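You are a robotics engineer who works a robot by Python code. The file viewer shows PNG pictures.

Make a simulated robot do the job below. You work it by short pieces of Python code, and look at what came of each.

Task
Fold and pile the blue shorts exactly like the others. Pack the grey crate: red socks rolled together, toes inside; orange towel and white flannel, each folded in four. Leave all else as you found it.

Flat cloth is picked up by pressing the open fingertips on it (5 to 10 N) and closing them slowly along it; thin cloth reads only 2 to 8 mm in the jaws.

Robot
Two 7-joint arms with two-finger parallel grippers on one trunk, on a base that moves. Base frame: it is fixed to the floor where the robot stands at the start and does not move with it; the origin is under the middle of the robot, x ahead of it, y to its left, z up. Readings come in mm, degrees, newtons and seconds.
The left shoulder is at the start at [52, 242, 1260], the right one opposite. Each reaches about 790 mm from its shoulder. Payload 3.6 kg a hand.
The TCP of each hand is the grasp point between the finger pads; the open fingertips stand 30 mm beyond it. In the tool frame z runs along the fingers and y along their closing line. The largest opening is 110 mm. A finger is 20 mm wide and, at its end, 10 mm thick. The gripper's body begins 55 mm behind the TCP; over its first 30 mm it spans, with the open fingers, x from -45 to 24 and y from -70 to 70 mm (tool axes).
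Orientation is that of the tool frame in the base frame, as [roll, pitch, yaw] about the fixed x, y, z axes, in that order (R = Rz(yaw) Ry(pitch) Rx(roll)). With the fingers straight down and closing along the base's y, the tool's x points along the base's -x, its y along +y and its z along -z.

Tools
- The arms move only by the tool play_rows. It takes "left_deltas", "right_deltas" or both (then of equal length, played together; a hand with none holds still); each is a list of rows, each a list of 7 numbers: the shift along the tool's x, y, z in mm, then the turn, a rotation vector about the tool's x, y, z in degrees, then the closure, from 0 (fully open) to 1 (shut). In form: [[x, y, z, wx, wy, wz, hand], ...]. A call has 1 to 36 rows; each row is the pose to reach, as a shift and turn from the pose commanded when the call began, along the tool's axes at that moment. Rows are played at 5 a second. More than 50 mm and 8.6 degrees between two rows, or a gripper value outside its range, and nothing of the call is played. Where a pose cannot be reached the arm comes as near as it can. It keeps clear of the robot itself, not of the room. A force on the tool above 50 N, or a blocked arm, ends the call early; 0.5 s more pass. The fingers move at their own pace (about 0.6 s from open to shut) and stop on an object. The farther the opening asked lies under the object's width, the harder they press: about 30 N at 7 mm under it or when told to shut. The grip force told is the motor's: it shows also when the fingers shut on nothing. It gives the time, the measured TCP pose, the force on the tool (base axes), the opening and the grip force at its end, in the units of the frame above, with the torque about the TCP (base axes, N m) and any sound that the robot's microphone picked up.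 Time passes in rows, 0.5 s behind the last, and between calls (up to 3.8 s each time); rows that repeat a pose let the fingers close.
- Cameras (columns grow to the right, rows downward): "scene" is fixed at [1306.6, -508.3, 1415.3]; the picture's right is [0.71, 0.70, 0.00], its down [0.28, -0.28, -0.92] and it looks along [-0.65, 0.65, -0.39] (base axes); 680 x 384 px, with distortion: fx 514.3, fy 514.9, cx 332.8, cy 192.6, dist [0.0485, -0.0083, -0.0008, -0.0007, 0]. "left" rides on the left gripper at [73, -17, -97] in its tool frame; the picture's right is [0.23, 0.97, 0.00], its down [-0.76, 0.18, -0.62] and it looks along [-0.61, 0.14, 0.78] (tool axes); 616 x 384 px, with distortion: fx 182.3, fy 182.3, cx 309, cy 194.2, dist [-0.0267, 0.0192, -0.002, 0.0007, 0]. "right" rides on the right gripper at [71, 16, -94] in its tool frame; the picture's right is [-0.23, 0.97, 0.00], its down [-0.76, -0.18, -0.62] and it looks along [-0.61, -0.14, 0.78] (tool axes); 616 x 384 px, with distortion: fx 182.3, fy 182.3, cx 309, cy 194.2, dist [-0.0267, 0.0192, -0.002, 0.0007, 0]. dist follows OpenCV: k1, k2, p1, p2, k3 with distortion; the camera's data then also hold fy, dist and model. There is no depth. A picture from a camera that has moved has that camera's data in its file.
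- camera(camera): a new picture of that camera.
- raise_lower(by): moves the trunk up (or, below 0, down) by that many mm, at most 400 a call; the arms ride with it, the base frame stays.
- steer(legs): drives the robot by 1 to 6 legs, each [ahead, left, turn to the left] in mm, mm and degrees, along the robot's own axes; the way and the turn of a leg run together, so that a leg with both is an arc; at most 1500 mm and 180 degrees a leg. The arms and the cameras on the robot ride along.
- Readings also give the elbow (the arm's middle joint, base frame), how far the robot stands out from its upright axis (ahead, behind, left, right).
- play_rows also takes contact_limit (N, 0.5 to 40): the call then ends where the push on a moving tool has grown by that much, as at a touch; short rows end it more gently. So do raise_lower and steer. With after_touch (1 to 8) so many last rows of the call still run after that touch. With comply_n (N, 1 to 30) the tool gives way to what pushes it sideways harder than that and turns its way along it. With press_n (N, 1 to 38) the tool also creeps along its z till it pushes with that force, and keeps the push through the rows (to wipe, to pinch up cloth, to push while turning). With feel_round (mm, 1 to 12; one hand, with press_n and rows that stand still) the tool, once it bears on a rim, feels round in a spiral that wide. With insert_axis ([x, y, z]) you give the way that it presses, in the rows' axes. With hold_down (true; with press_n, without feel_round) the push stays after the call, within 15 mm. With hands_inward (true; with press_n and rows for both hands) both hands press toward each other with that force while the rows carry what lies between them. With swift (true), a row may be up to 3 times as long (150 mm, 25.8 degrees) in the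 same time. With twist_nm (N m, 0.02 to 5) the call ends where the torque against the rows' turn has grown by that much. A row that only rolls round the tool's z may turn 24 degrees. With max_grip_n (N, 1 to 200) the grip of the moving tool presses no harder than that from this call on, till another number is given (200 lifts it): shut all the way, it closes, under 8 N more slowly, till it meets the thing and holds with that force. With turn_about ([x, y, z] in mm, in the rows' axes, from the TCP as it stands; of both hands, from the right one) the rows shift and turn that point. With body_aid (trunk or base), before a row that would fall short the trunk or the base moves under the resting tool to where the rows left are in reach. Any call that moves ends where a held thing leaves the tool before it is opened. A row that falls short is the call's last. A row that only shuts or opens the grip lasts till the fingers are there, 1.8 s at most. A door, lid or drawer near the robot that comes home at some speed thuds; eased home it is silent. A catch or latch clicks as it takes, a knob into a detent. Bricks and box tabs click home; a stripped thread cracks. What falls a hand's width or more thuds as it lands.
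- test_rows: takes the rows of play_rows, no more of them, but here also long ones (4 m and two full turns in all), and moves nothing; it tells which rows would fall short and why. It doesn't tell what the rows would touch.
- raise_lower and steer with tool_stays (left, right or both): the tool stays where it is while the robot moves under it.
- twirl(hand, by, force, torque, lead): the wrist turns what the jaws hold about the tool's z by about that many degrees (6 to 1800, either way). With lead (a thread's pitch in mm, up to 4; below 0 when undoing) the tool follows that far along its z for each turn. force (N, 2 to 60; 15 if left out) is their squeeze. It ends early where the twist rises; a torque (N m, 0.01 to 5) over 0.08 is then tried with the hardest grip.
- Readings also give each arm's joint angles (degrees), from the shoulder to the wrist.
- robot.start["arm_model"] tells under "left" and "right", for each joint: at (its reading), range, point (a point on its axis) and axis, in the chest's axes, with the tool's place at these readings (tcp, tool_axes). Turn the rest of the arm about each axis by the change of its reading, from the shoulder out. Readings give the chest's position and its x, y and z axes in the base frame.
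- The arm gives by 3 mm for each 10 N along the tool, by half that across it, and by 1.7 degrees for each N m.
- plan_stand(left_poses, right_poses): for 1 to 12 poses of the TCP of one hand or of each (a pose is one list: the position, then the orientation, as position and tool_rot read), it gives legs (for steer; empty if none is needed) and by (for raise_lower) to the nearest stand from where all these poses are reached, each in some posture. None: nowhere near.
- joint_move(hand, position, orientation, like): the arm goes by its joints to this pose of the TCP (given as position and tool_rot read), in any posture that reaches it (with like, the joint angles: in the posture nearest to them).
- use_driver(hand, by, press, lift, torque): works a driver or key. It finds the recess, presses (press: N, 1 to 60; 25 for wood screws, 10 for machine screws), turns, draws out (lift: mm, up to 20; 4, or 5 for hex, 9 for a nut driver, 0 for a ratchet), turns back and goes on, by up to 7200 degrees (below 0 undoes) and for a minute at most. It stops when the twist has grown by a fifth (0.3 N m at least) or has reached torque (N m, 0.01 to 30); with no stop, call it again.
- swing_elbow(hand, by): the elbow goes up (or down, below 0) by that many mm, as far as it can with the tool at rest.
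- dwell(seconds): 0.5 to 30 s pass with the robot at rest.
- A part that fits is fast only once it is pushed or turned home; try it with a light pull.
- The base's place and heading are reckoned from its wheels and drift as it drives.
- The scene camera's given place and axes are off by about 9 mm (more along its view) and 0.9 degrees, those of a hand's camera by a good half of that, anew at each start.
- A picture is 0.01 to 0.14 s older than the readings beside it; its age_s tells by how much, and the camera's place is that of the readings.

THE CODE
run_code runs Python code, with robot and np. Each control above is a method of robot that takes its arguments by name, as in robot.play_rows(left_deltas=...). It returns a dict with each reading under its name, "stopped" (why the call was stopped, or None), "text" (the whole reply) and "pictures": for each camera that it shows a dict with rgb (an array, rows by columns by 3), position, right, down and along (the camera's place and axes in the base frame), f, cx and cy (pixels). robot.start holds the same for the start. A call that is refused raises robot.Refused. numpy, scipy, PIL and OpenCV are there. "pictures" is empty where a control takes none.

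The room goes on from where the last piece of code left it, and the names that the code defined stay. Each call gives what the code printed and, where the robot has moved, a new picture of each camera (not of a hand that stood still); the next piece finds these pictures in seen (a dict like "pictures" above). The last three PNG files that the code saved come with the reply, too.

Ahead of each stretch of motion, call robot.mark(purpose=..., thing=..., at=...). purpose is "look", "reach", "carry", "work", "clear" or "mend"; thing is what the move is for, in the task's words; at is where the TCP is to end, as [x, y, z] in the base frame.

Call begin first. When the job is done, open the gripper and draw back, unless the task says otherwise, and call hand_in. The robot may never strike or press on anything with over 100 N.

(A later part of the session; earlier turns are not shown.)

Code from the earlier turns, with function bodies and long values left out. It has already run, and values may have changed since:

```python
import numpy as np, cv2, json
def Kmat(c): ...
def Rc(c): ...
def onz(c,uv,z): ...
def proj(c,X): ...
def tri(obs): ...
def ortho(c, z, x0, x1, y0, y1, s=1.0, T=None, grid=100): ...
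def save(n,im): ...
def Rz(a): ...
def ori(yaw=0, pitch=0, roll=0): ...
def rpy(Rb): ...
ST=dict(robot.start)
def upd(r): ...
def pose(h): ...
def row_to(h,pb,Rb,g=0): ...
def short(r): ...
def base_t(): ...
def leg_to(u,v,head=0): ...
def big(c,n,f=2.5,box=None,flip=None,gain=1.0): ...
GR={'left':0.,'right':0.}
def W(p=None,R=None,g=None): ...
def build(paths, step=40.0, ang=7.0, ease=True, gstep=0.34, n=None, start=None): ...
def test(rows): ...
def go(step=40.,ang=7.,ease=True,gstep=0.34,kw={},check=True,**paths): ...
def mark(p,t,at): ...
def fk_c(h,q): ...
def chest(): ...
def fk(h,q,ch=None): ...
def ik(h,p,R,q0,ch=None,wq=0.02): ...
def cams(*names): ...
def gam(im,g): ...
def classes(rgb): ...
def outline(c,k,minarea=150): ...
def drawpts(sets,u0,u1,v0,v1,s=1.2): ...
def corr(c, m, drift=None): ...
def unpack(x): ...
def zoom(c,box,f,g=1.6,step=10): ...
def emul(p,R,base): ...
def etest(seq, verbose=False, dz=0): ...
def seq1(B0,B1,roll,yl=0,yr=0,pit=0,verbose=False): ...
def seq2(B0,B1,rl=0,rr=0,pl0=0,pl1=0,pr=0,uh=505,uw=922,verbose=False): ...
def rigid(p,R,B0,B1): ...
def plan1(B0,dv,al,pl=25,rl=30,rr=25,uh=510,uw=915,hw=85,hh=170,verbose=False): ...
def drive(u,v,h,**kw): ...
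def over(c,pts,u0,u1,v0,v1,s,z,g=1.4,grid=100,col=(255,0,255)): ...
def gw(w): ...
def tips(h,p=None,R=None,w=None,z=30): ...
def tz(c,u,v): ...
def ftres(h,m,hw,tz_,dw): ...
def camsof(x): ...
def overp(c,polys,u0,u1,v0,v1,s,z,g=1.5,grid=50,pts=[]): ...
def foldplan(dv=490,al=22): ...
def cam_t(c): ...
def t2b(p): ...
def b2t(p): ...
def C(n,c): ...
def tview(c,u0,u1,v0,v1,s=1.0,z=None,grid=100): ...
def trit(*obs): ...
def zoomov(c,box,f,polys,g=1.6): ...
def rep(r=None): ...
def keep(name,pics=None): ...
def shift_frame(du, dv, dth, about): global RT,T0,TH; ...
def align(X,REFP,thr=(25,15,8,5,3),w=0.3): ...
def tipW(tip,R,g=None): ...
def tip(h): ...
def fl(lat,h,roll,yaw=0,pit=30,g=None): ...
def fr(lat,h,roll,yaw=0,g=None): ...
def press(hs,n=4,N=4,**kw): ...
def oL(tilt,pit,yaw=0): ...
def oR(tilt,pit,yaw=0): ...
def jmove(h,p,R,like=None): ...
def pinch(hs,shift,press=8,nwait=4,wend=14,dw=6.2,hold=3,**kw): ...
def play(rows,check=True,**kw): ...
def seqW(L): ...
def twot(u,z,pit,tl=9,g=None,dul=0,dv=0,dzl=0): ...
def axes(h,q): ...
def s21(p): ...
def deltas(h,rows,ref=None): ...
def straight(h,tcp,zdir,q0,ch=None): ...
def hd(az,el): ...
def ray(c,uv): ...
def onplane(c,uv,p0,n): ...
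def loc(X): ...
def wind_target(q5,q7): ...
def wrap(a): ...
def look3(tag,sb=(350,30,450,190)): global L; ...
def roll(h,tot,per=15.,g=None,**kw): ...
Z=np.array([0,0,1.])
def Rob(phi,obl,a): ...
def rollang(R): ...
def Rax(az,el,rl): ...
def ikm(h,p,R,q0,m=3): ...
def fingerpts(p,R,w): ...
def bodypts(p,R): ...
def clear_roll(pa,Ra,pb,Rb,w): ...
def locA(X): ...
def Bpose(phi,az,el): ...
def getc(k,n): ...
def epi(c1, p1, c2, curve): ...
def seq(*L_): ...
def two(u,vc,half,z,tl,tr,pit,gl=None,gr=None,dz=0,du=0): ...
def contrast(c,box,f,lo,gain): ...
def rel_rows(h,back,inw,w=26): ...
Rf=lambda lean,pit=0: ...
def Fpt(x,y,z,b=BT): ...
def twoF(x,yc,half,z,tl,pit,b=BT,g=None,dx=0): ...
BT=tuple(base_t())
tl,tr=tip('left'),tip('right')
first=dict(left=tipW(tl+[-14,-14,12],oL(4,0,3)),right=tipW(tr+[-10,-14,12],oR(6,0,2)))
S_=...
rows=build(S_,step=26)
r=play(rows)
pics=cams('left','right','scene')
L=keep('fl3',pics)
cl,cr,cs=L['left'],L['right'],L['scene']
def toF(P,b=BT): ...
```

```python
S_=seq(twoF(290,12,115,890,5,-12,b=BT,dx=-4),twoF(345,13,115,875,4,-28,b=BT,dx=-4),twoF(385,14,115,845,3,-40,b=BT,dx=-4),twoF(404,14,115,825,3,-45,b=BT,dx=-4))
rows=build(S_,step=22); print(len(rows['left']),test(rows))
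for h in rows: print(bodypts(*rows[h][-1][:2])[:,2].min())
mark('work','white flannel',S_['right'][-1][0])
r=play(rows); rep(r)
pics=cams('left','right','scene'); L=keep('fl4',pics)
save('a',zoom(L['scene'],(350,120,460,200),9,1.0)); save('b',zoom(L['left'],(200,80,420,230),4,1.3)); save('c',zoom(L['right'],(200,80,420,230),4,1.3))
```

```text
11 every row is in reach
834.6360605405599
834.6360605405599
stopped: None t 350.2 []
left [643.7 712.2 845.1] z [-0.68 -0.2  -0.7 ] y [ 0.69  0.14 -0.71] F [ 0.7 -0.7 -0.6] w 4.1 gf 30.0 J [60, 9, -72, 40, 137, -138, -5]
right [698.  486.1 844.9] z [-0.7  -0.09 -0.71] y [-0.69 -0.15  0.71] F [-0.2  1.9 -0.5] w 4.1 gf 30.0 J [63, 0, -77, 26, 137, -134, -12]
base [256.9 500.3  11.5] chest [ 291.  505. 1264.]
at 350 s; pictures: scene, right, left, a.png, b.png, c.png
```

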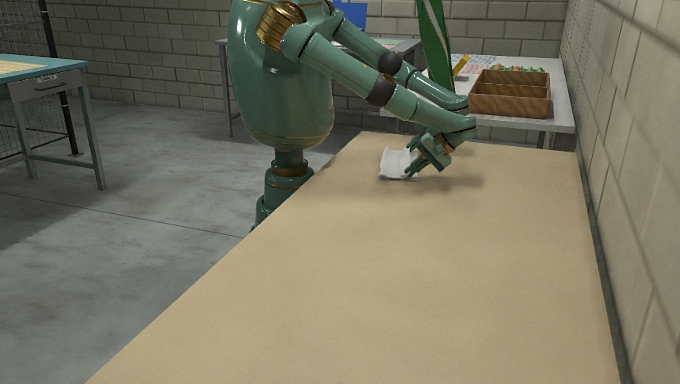

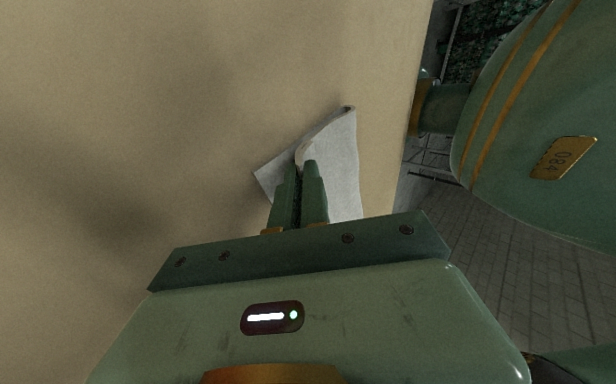

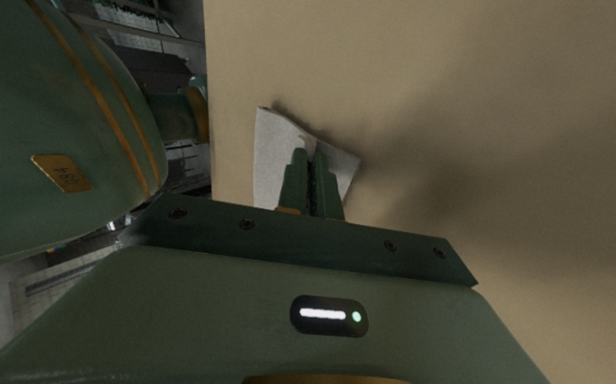

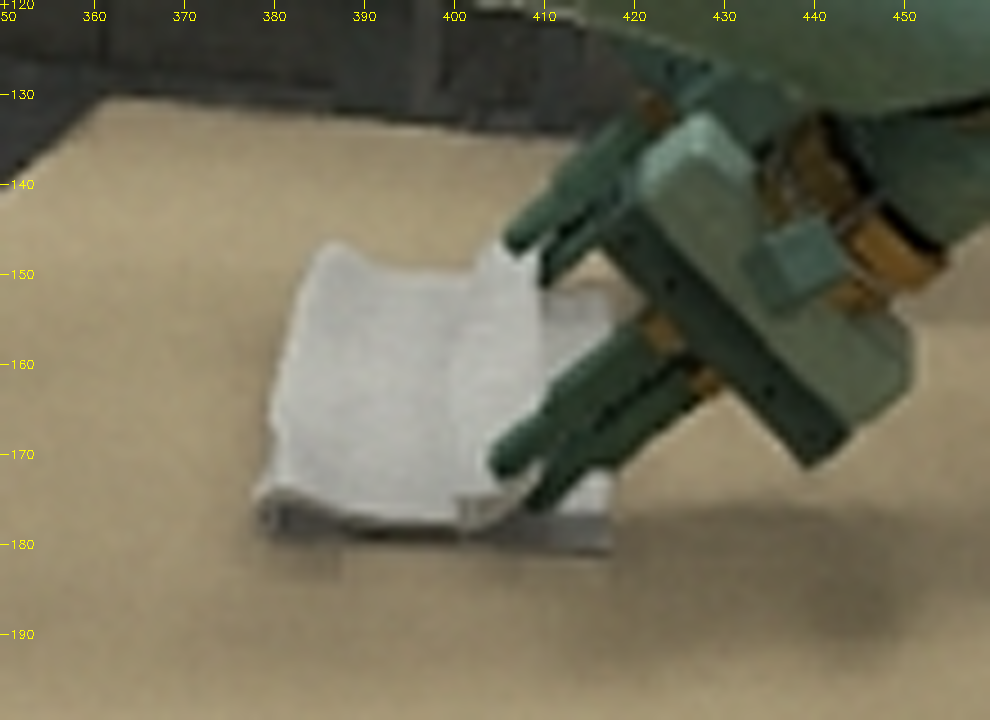

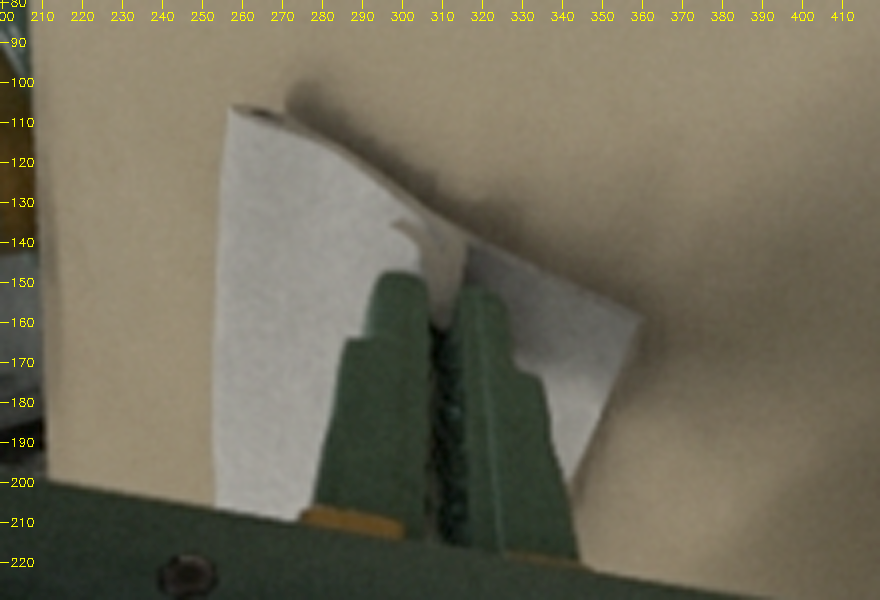

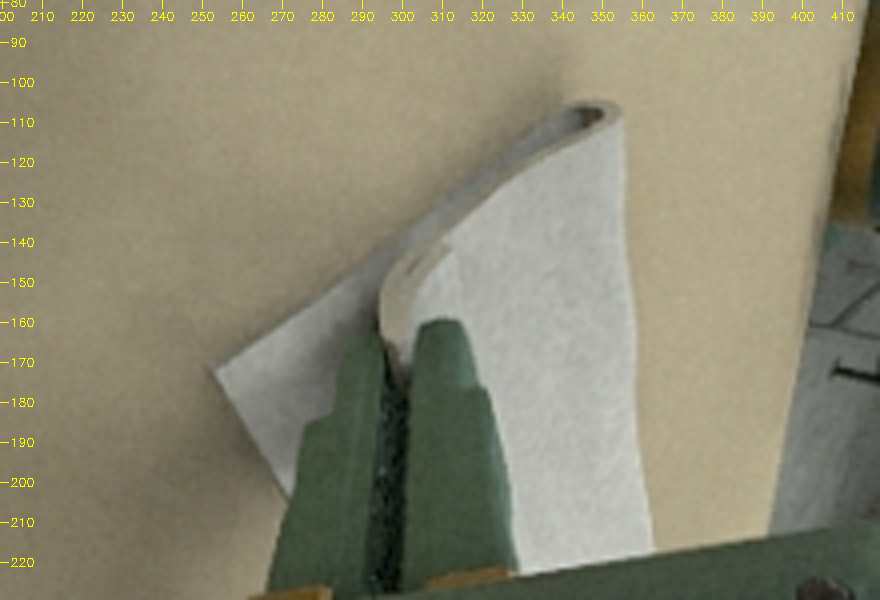

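```python
cs=L['scene']; print(toF(onz(cs,[(377.5,176),(379.5,164),(384,149)],814)))
ex=Rz(np.radians(BT[2]))@np.array([1.,0,0]); ey=np.cross(Z,ex)
rows={}
for h,o,tl_ in (('left',oL,3),('right',oR,3)):
    t=tip(h)-2*ey; rw=[]
    for dx,dz,pit,w in [(0,0,-45,0),(-2.5,3,-45,12),(-6,7,-43,26),(1,8,-39,26),(12,10,-34,26),(26,14,-28,26),(38,22,-22,26),(44,34,-17,26)]:
        R=o(tl_,pit,BT[2]); rw.append((t+dx*ex+dz*Z-30*R[:,2],R,gw(w) if w else 1.0))
    rows[h]=rw
print(test(rows))
mark('clear','white flannel',rows['right'][-1][0])
r=play(rows); rep(r)
pics=cams('left','right','scene'); L=keep('fl5',pics)
save('a',zoom(L['scene'],(350,120,460,200),9,1.0)); save('b',zoom(L['left'],(180,70,400,230),4,1.3)); save('c',zoom(L['right'],(220,70,440,230),4,1.3))
```

```text
[[323.0, -116.0], [322.0, -8.0], [327.0, 148.0]]
every row is in reach
stopped: None t 352.2 []
left [674.4 716.8 886.7] z [-0.27 -0.1  -0.96] y [ 0.94  0.19 -0.29] F [ 0.1  0.4 -0.6] w 25.9 gf 0.1 J [57, 23, -65, 78, 111, -122, 2]
right [728.8 490.  886.8] z [-0.29 -0.   -0.96] y [-0.94 -0.19  0.29] F [-0.6  0.6 -0.3] w 26.3 gf 0.1 J [63, 19, -74, 73, 113, -114, -1]
base [257.  500.3  11.5] chest [ 291.  505. 1263.]
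at 352 s; pictures: scene, right, left, a.png, b.png, c.png
```

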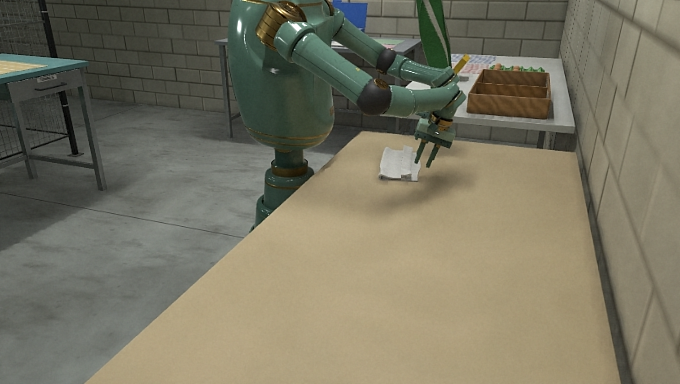

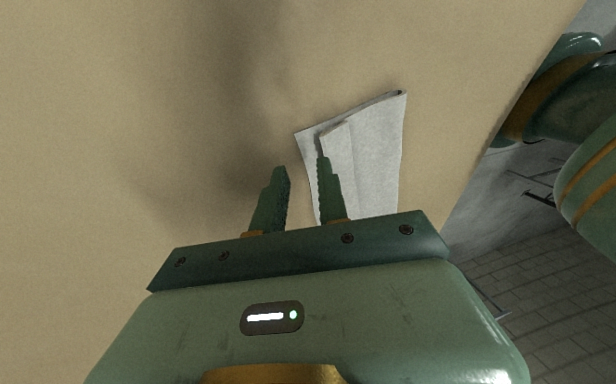

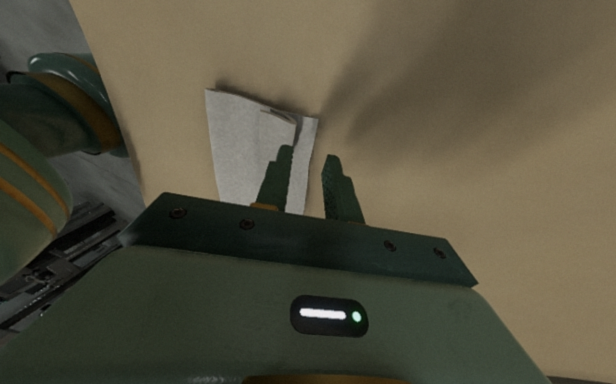

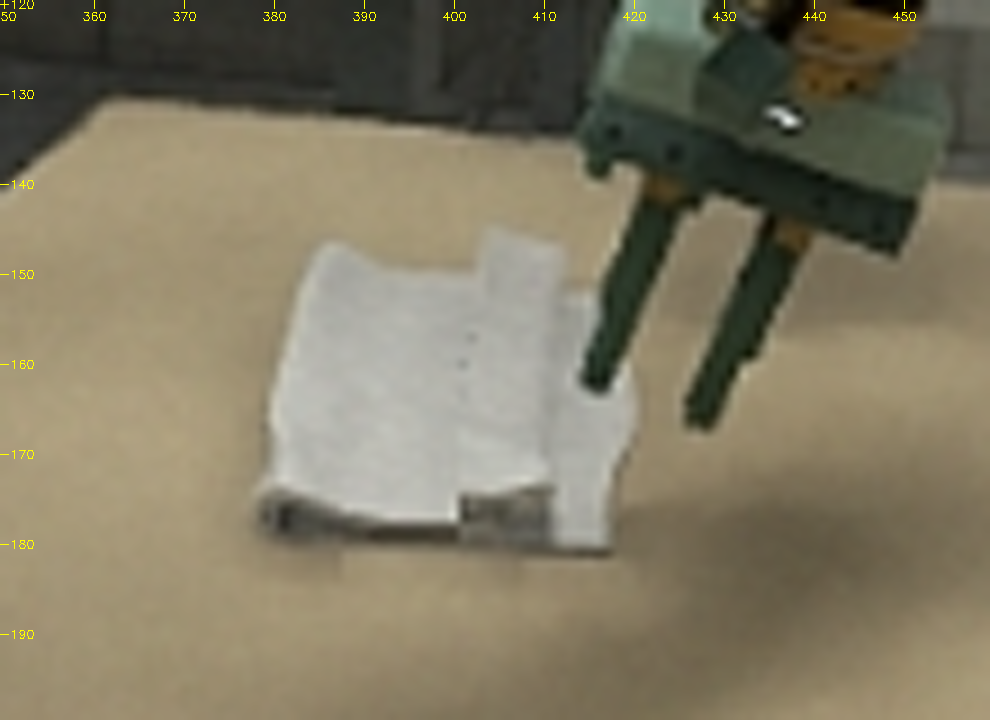

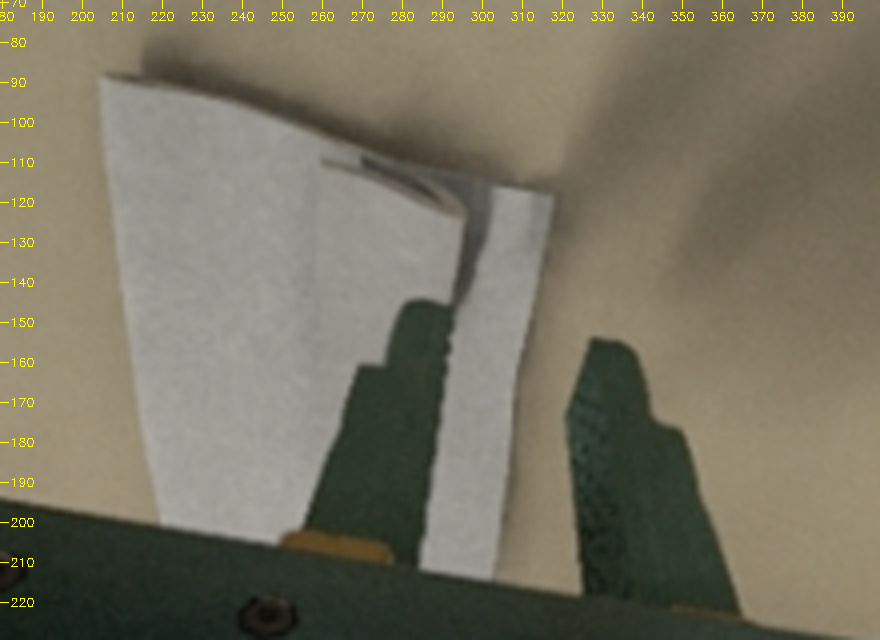

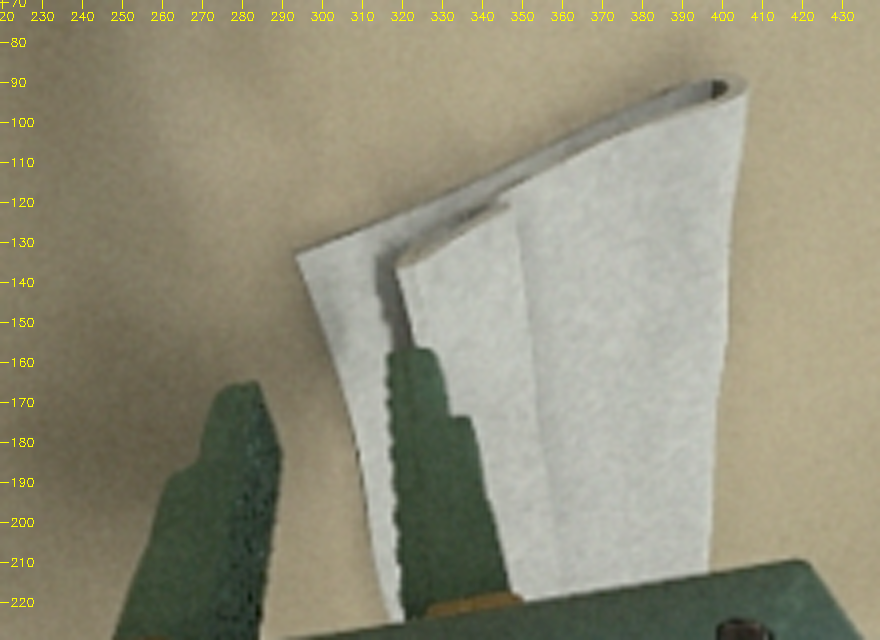

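```python
cl,cr,cs=L['left'],L['right'],L['scene']
print('R edge',trit((cr,(347,121)),(cs,(400.5,174.5))),'L edge',trit((cl,(259.5,109.5)),(cs,(404,145))))
print('R edge',toF(onz(cr,[(347,121),(353,170),(358,210)],817)),'crease',toF(onz(cr,[(318.5,135)],818)),'lower',toF(onz(cr,[(293.5,133.5)],806)),'fold',toF(onz(cr,[(406,92),(401,150),(397,210)],815)))
print('L edge',toF(onz(cl,[(259.5,109.5),(258,150)],820)),'crease',toF(onz(cl,[(296,123),(286,205)],818)),'lower',toF(onz(cl,[(318,118),(304,210)],806)),'fold',toF(onz(cl,[(204.5,88),(219,200)],815)))
print(toF([tip('left'),tip('right')]),tip('left')[2])
```

```text
R edge (array([665.5, 463.5, 823.8]), [[-0.0, -0.0], [-0.0, -0.0]]) L edge (array([612.7, 720.1, 835.5]), [[5.3, 1.7], [-1.1, -0.6]])
R edge [[390.0, -115.0], [389.0, -53.0], [387.0, 21.0]] crease [[422.0, -112.0]] lower [[444.0, -117.0]] fold [[322.0, -121.0], [321.0, -54.0], [316.0, 62.0]]
L edge [[379.0, 138.0], [380.0, 95.0]] crease [[416.0, 137.0], [424.0, 29.0]] lower [[434.0, 144.0], [447.0, 21.0]] fold [[315.0, 138.0], [316.0, -19.0]]
[[444.0, 127.0], [452.0, -103.0]] 857.9949054969804
at 352 s; pictures: none, as the robot has not moved
```

```python
RLb=oL(0,3,BT[2]); RRb=oR(0,3,BT[2])
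S_=dict(left=[tipW(Fpt(385,105,856,BT),RLb,gw(4)),tipW(Fpt(355,100,838,BT),RLb,gw(3)),tipW(Fpt(354,100,813,BT),RLb)],right=[tipW(Fpt(392,-80,856,BT),RRb,gw(4)),tipW(Fpt(363,-74,838,BT),RRb,gw(3)),tipW(Fpt(362,-74,813,BT),RRb)])
rows=build(S_,step=25); print(len(rows['left']),test(rows))
mark('mend','white flannel',S_['right'][-1][0])
r=play(rows); rep(r)
r=press(['left','right'],n=3,N=3); rep(r)
pics=cams('left','right','scene'); L=keep('fl6',pics)
save('a',zoom(L['scene'],(350,120,460,200),9,1.0)); save('b',zoom(L['left'],(220,80,420,230),4,1.3)); save('c',zoom(L['right'],(190,80,390,230),4,1.3))
```

```text
7 every row is in reach
stopped: None t 354.1 []
left [582.6 668.4 844. ] z [ 0.05  0.01 -1.  ] y [0.98 0.2  0.05] F [-0.4  0.3  0.8] w 2.3 gf 0.1 J [42, 30, -73, 110, 78, -112, 19]
right [624.8 499.1 843.7] z [ 0.05  0.   -1.  ] y [-0.98 -0.2  -0.05] F [-0.5  0.5 -0.1] w 3.1 gf 0.1 J [53, 25, -84, 105, 80, -105, 22]
base [257.  500.3  11.5] chest [ 291.  505. 1264.]
stopped: None t 355.0 []
left [582.6 668.4 843. ] z [ 0.05  0.01 -1.  ] y [0.98 0.2  0.05] F [-0.7 -0.1  1.7] w 2.3 gf 0.0 J [42, 30, -73, 110, 78, -112, 18]
right [625.2 499.6 841.5] z [ 0.05  0.01 -1.  ] y [-0.98 -0.2  -0.05] F [-0.8 -0.1  2.3] w 3.1 gf 0.1 J [53, 25, -84, 104, 80, -105, 22]
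base [257.  500.3  11.5] chest [ 291.  505. 1264.]
at 355 s; pictures: scene, right, left, a.png, b.png, c.png
```

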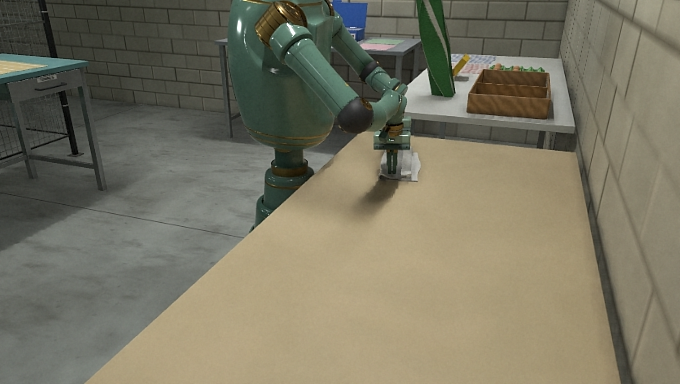

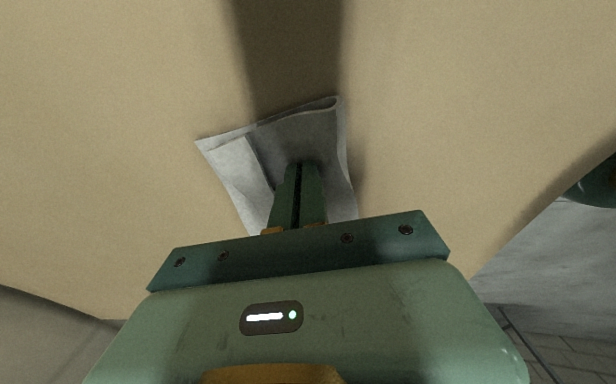

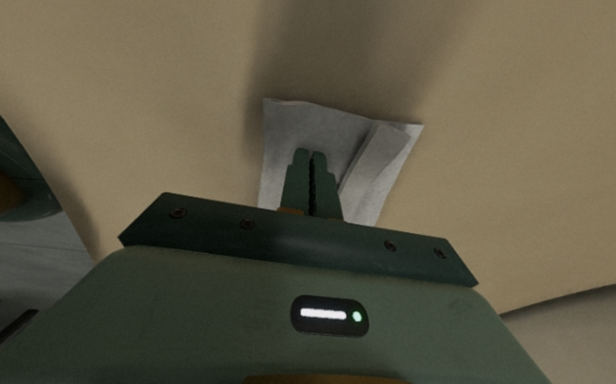

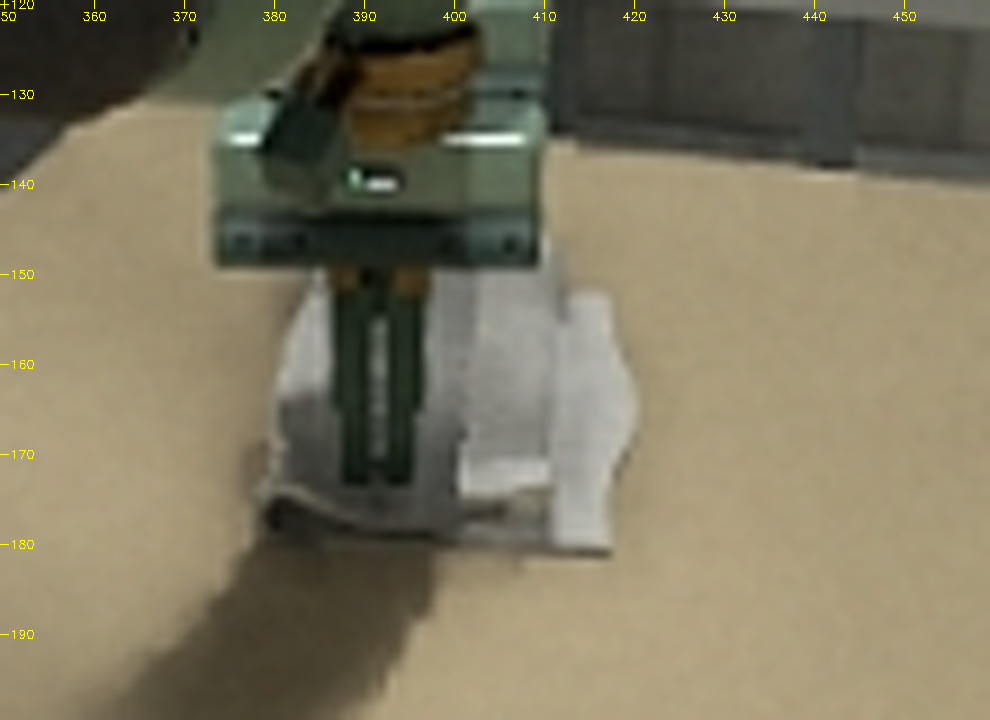

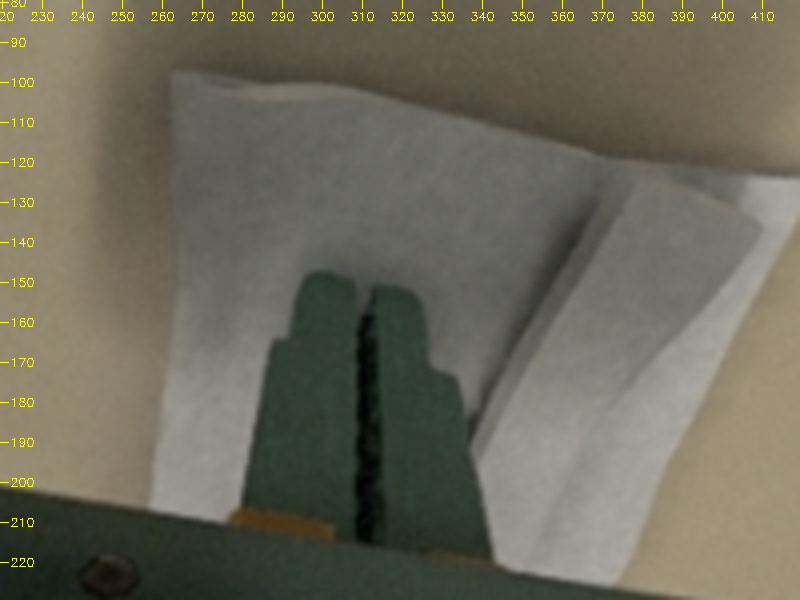

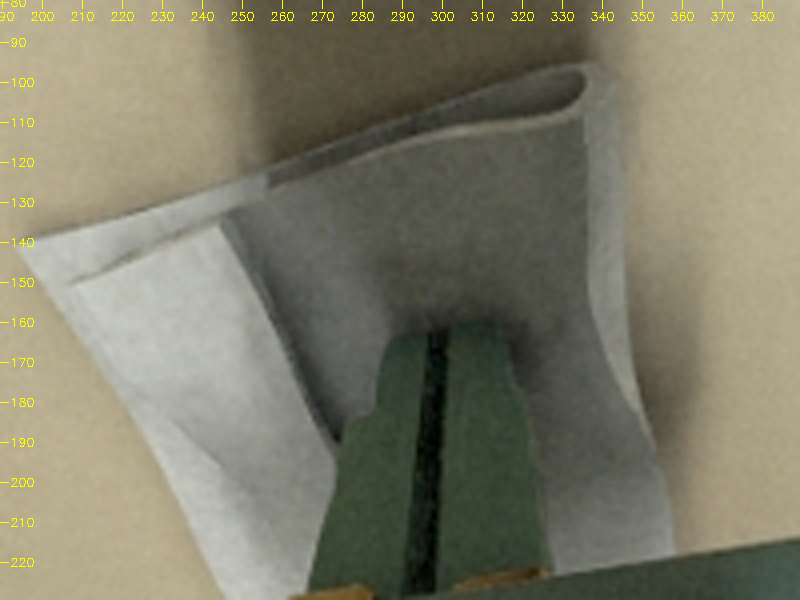

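```python
def spread(hs,ws,dz=0,fwd=None):
    kw={}
    for h in hs:
        p,R=pose(h); c=R[:,1]*np.sign(R[:,1]@fwd); w0=ST[h+'_grip_width']
        kw[h+'_deltas']=[[float(x) for x in R.T@(c*(w-w0)/2+np.array([0,0,dz]))]+[0,0,0,gw(w)] for w in ws]; GR[h]=gw(ws[-1])
    r=robot.play_rows(**kw); upd(r); return r
mark('mend','white flannel',Fpt(400,-74,842,BT))
r=spread(['left','right'],[12,19,26,33,40,47,54],dz=-1,fwd=ex); rep(r)
pics=cams('left','right','scene'); L=keep('fl7',pics)
save('a',zoom(L['scene'],(350,120,460,200),9,1.0)); save('b',zoom(L['left'],(220,80,420,230),4,1.3)); save('c',zoom(L['right'],(190,80,390,230),4,1.3))
```

```text
stopped: None t 356.8 []
left [607.4 673.5 843.5] z [ 0.04  0.01 -1.  ] y [0.98 0.19 0.05] F [-0.9 -0.5  1.9] w 53.8 gf 0.0 J [44, 28, -72, 105, 79, -111, 14]
right [648.9 504.8 842.3] z [ 0.04  0.   -1.  ] y [-0.98 -0.2  -0.04] F [-1.5 -0.1  2.7] w 54.2 gf 0.2 J [54, 24, -83, 99, 82, -104, 17]
base [257.  500.3  11.5] chest [ 291.  505. 1264.]
at 357 s; pictures: scene, right, left, a.png, b.png, c.png
```

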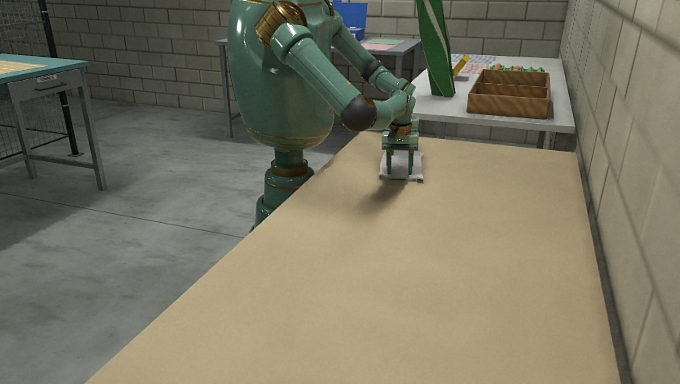

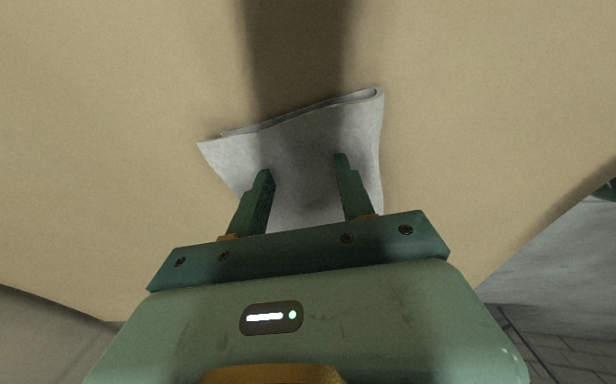

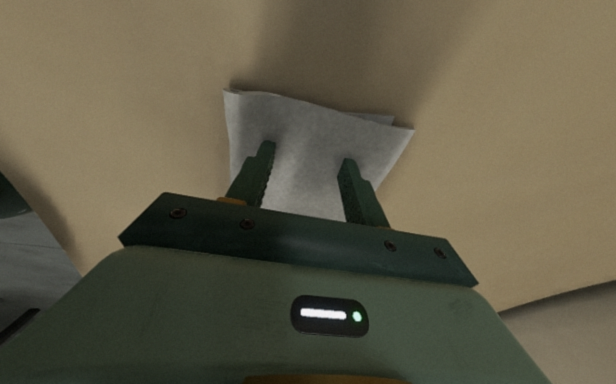

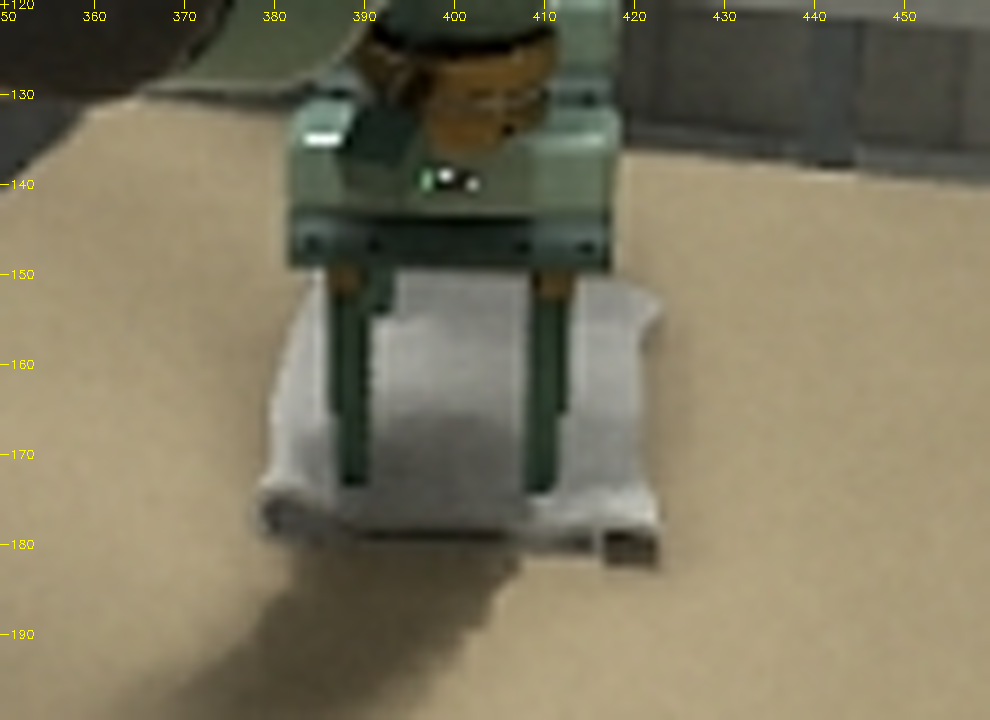

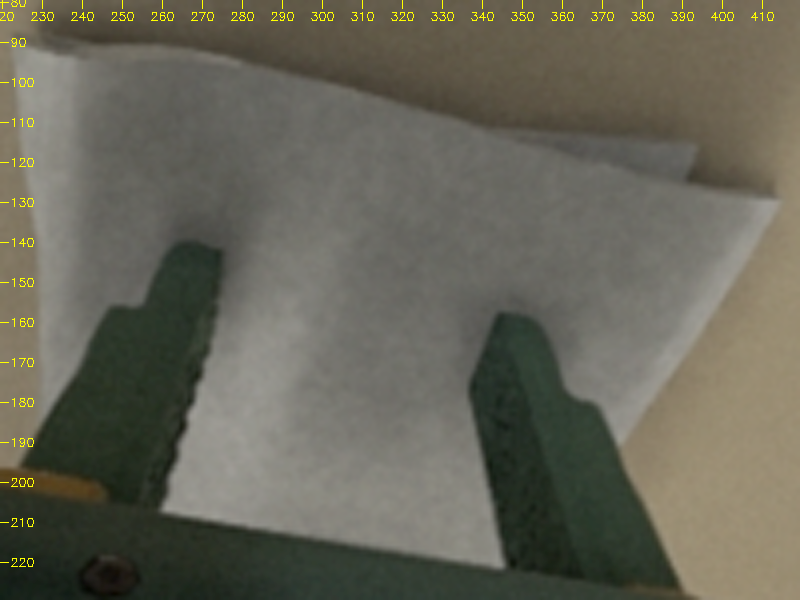

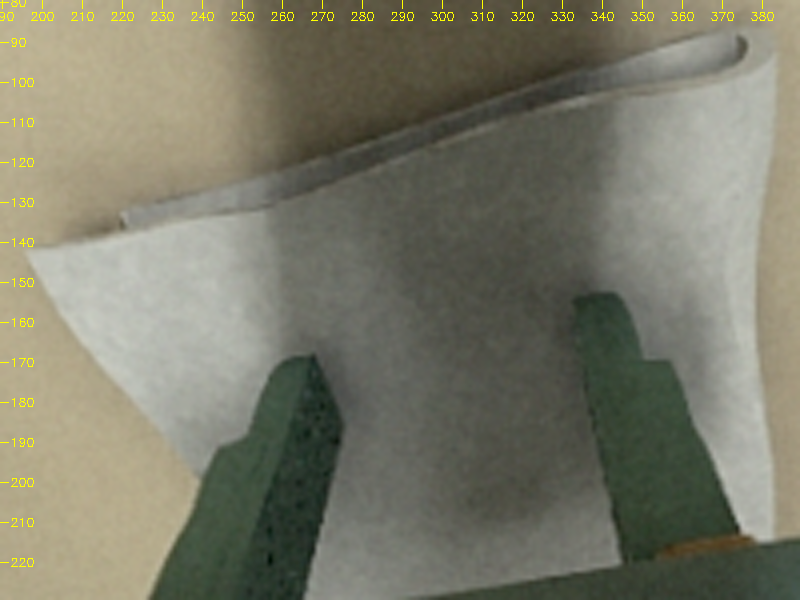

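```python
cl,cr=L['left'],L['right']
print('R',toF(onz(cr,[(196,141.5),(220,132),(375,88),(383,97)],812)),'L',toF(onz(cl,[(414.5,129),(394,115.5),(223,90)],812)))
Rm=ori(180+BT[2]); pM=Fpt(388,12,841,BT)
pr,Rr=pose('right'); pl,Rl=pose('left')
S_={'right':[W(pr+[0,0,28],Rr),W(pM+[0,-8,70],Rm,gw(62))],'left':[W(pl+[0,0,28],Rl),W(Fpt(350,270,960,BT),ori(-55+BT[2],20),gw(45))]}
rows=build(S_,step=35,ang=8); print(len(rows['left']),test(rows))
mark('reach','white flannel',pM)
r=play(rows); rep(r)
pics=cams('left','right','scene'); L=keep('fl8',pics); cr=L['right']
save('a',over(cr,np.array([pM-[0,0,30]]),520,760,420,760,3.0,812,g=1.0,grid=50))
```

```text
R [[463.0, -118.0], [440.0, -121.0], [326.0, -125.0], [321.0, -119.0]] L [[452.0, 140.0], [431.0, 145.0], [316.0, 136.0]]
14 every row is in reach
stopped: None t 359.9 []
left [545.8 835.4 959.3] z [ 0.25 -0.24 -0.94] y [ 0.69  0.73 -0.  ] F [-0.1 -0.2  0.1] w 46.8 gf 0.0 J [29, 74, -46, 132, 88, -76, 18]
right [635.7 581.3 911.4] z [ 0.01  0.   -1.  ] y [ 0.2  -0.98  0.  ] F [ 0.   0.3 -0.3] w 60.1 gf 0.1 J [63, 11, -83, 96, 96, -114, -60]
base [257.  500.3  11.5] chest [ 291.  505. 1264.]
at 360 s; pictures: scene, right, left, a.png
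```

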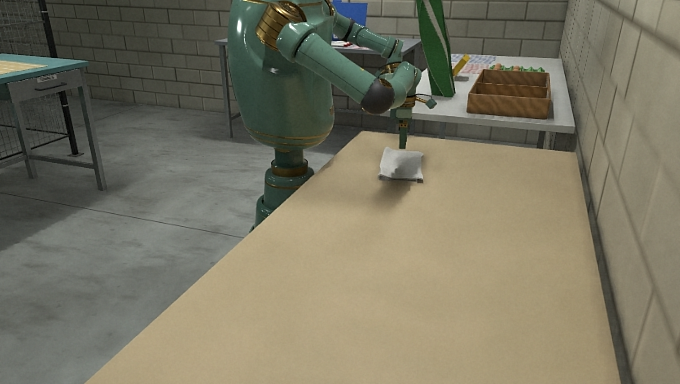

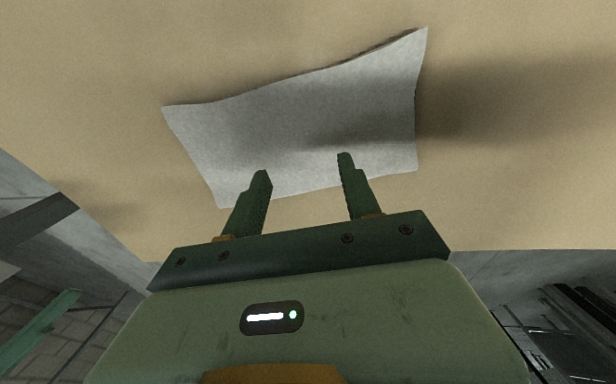

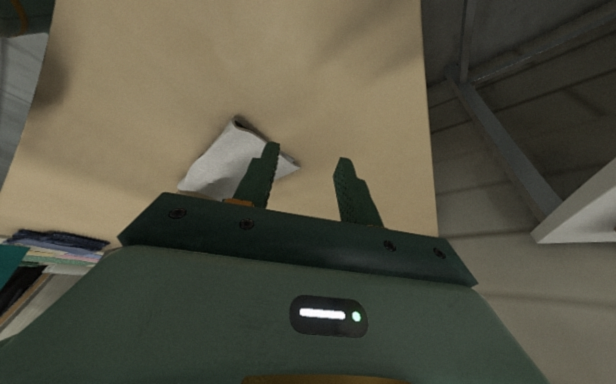

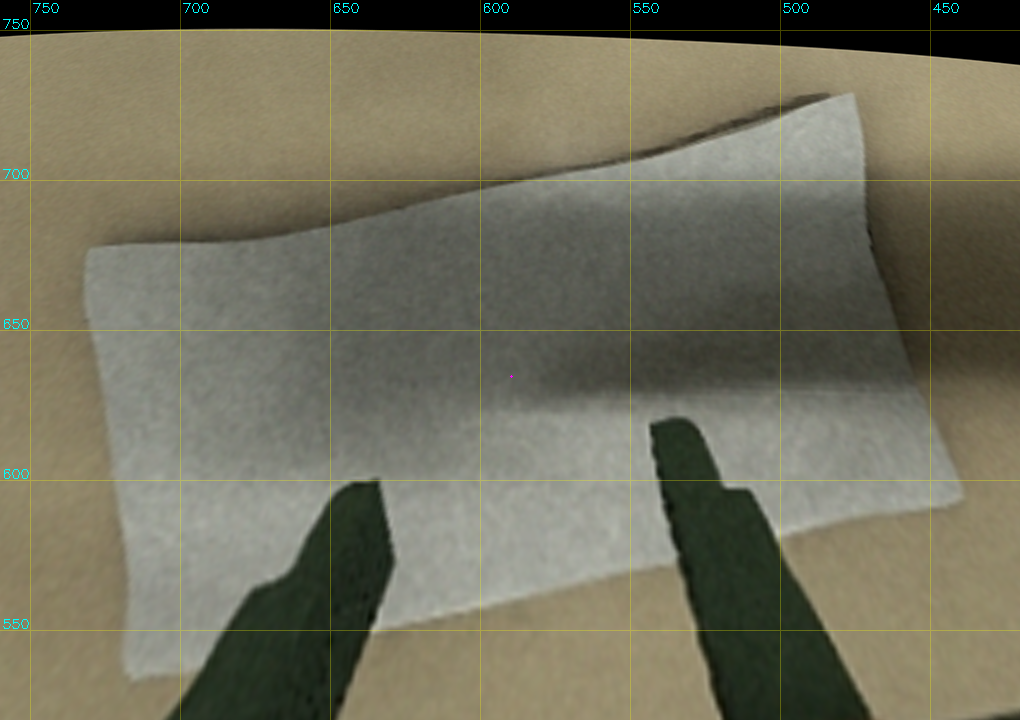

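```python
pM=np.array([633,591,842.5])
r=go(step=30,right=[W(pM,Rm,gw(60))]); 
r=pinch(['right'],{},press=11,nwait=3,wend=18,dw=6.5); rep(r)
pics=cams('left','right','scene'); L=keep('fl9',pics)
save('a',zoom(L['right'],(130,20,480,240),3,1.3)); save('c',zoom(L['scene'],(360,130,450,195),10,1.0))
```

```text
stopped: None t 365.4 []
left [545.4 835.1 959.3] z [ 0.25 -0.24 -0.94] y [ 0.69  0.73 -0.  ] F [-0.1 -0.3  0. ] w 46.8 gf 0.0 J [29, 74, -46, 132, 88, -76, 18]
right [632.3 591.4 841.7] z [-0.    0.01 -1.  ] y [ 0.2  -0.98 -0.01] F [-1.5 -1.1 10.9] w 11.0 gf 29.2 J [56, 8, -84, 86, 84, -105, -71]
base [257.  500.3  11.5] chest [ 290.  504. 1264.]
at 365 s; pictures: scene, right, a.png, c.png
```

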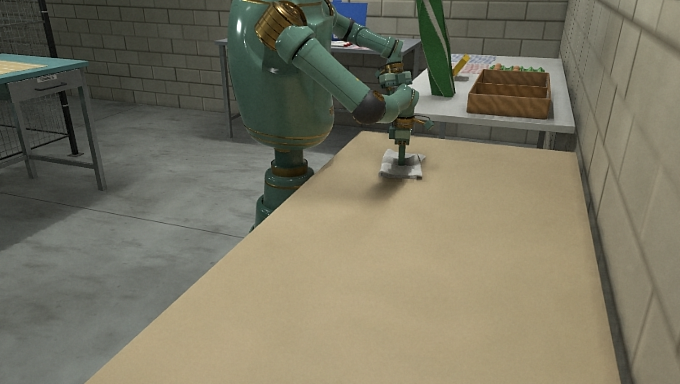

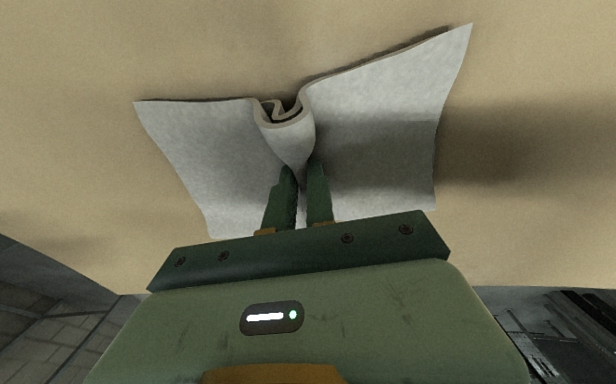

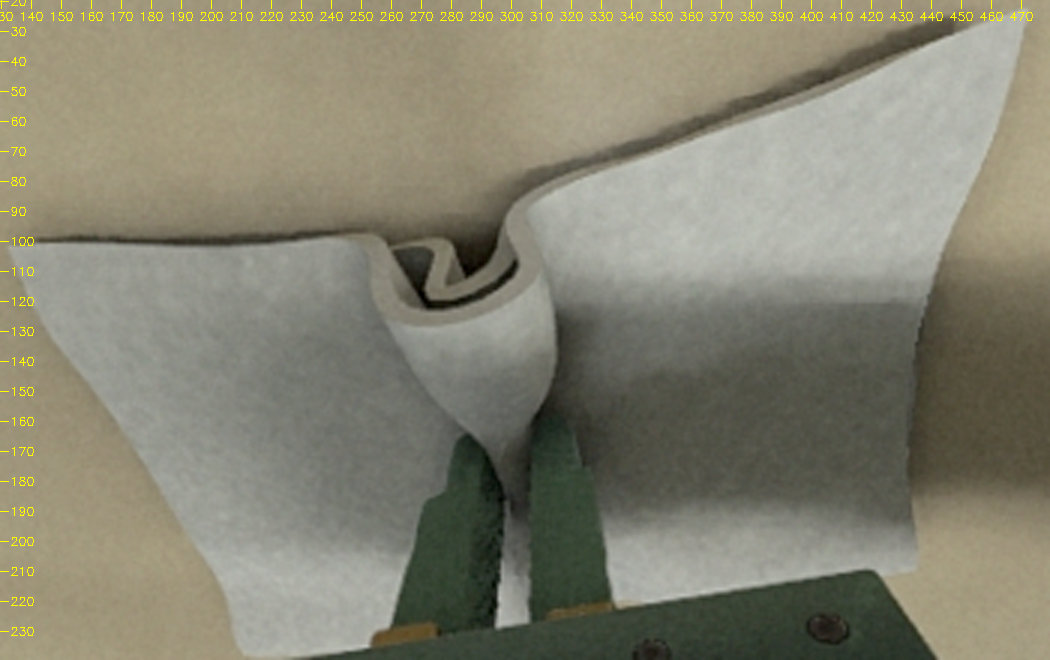

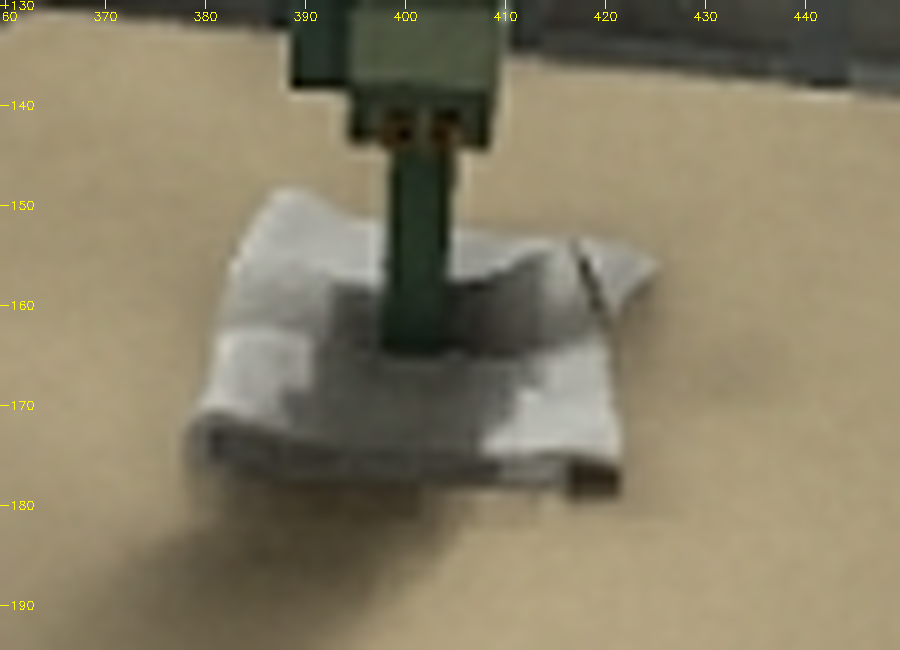

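```python
pCar=Fpt(575,-115,1020,BT); RCar=ori(150+BT[2],0,-12)
rows=build({'right':[W(pM+[0,0,60],Rm),W(pM+[20,-5,130],ori(178+BT[2])),W(pCar*0.6+pM*0.4+[0,0,65],ori(163+BT[2],0,-6)),W(pCar,RCar)]},step=30,ang=6)
print(len(rows['right']),test(rows))
mark('work','white flannel',pCar)
r=play(rows); rep(r)
pics=cams('left','right','scene'); L=keep('fl10',pics)
c=proj(L['scene'],pose('right')[0])[0].astype(int)
save('a',zoom(L['right'],(170,20,440,240),4,1.3)); save('c',zoom(L['scene'],(c[0]-45,c[1]-15,c[0]+45,c[1]+65),10,1.0))
```

```text
13 every row is in reach
stopped: None t 368.4 []
left [546.1 835.4 959. ] z [ 0.25 -0.24 -0.94] y [ 0.69  0.73 -0.  ] F [0.  0.1 0.1] w 46.8 gf 0.1 J [29, 74, -46, 132, 88, -76, 18]
right [ 844.1  500.8 1019.4] z [ 0.07  0.2  -0.98] y [-0.31 -0.93 -0.21] F [-0.3 -0.1 -0.9] w 9.0 gf 30.0 J [74, 22, -64, 74, 103, -108, -70]
base [257.  500.3  11.5] chest [ 291.  505. 1264.]
at 369 s; pictures: scene, right, a.png, c.png
```

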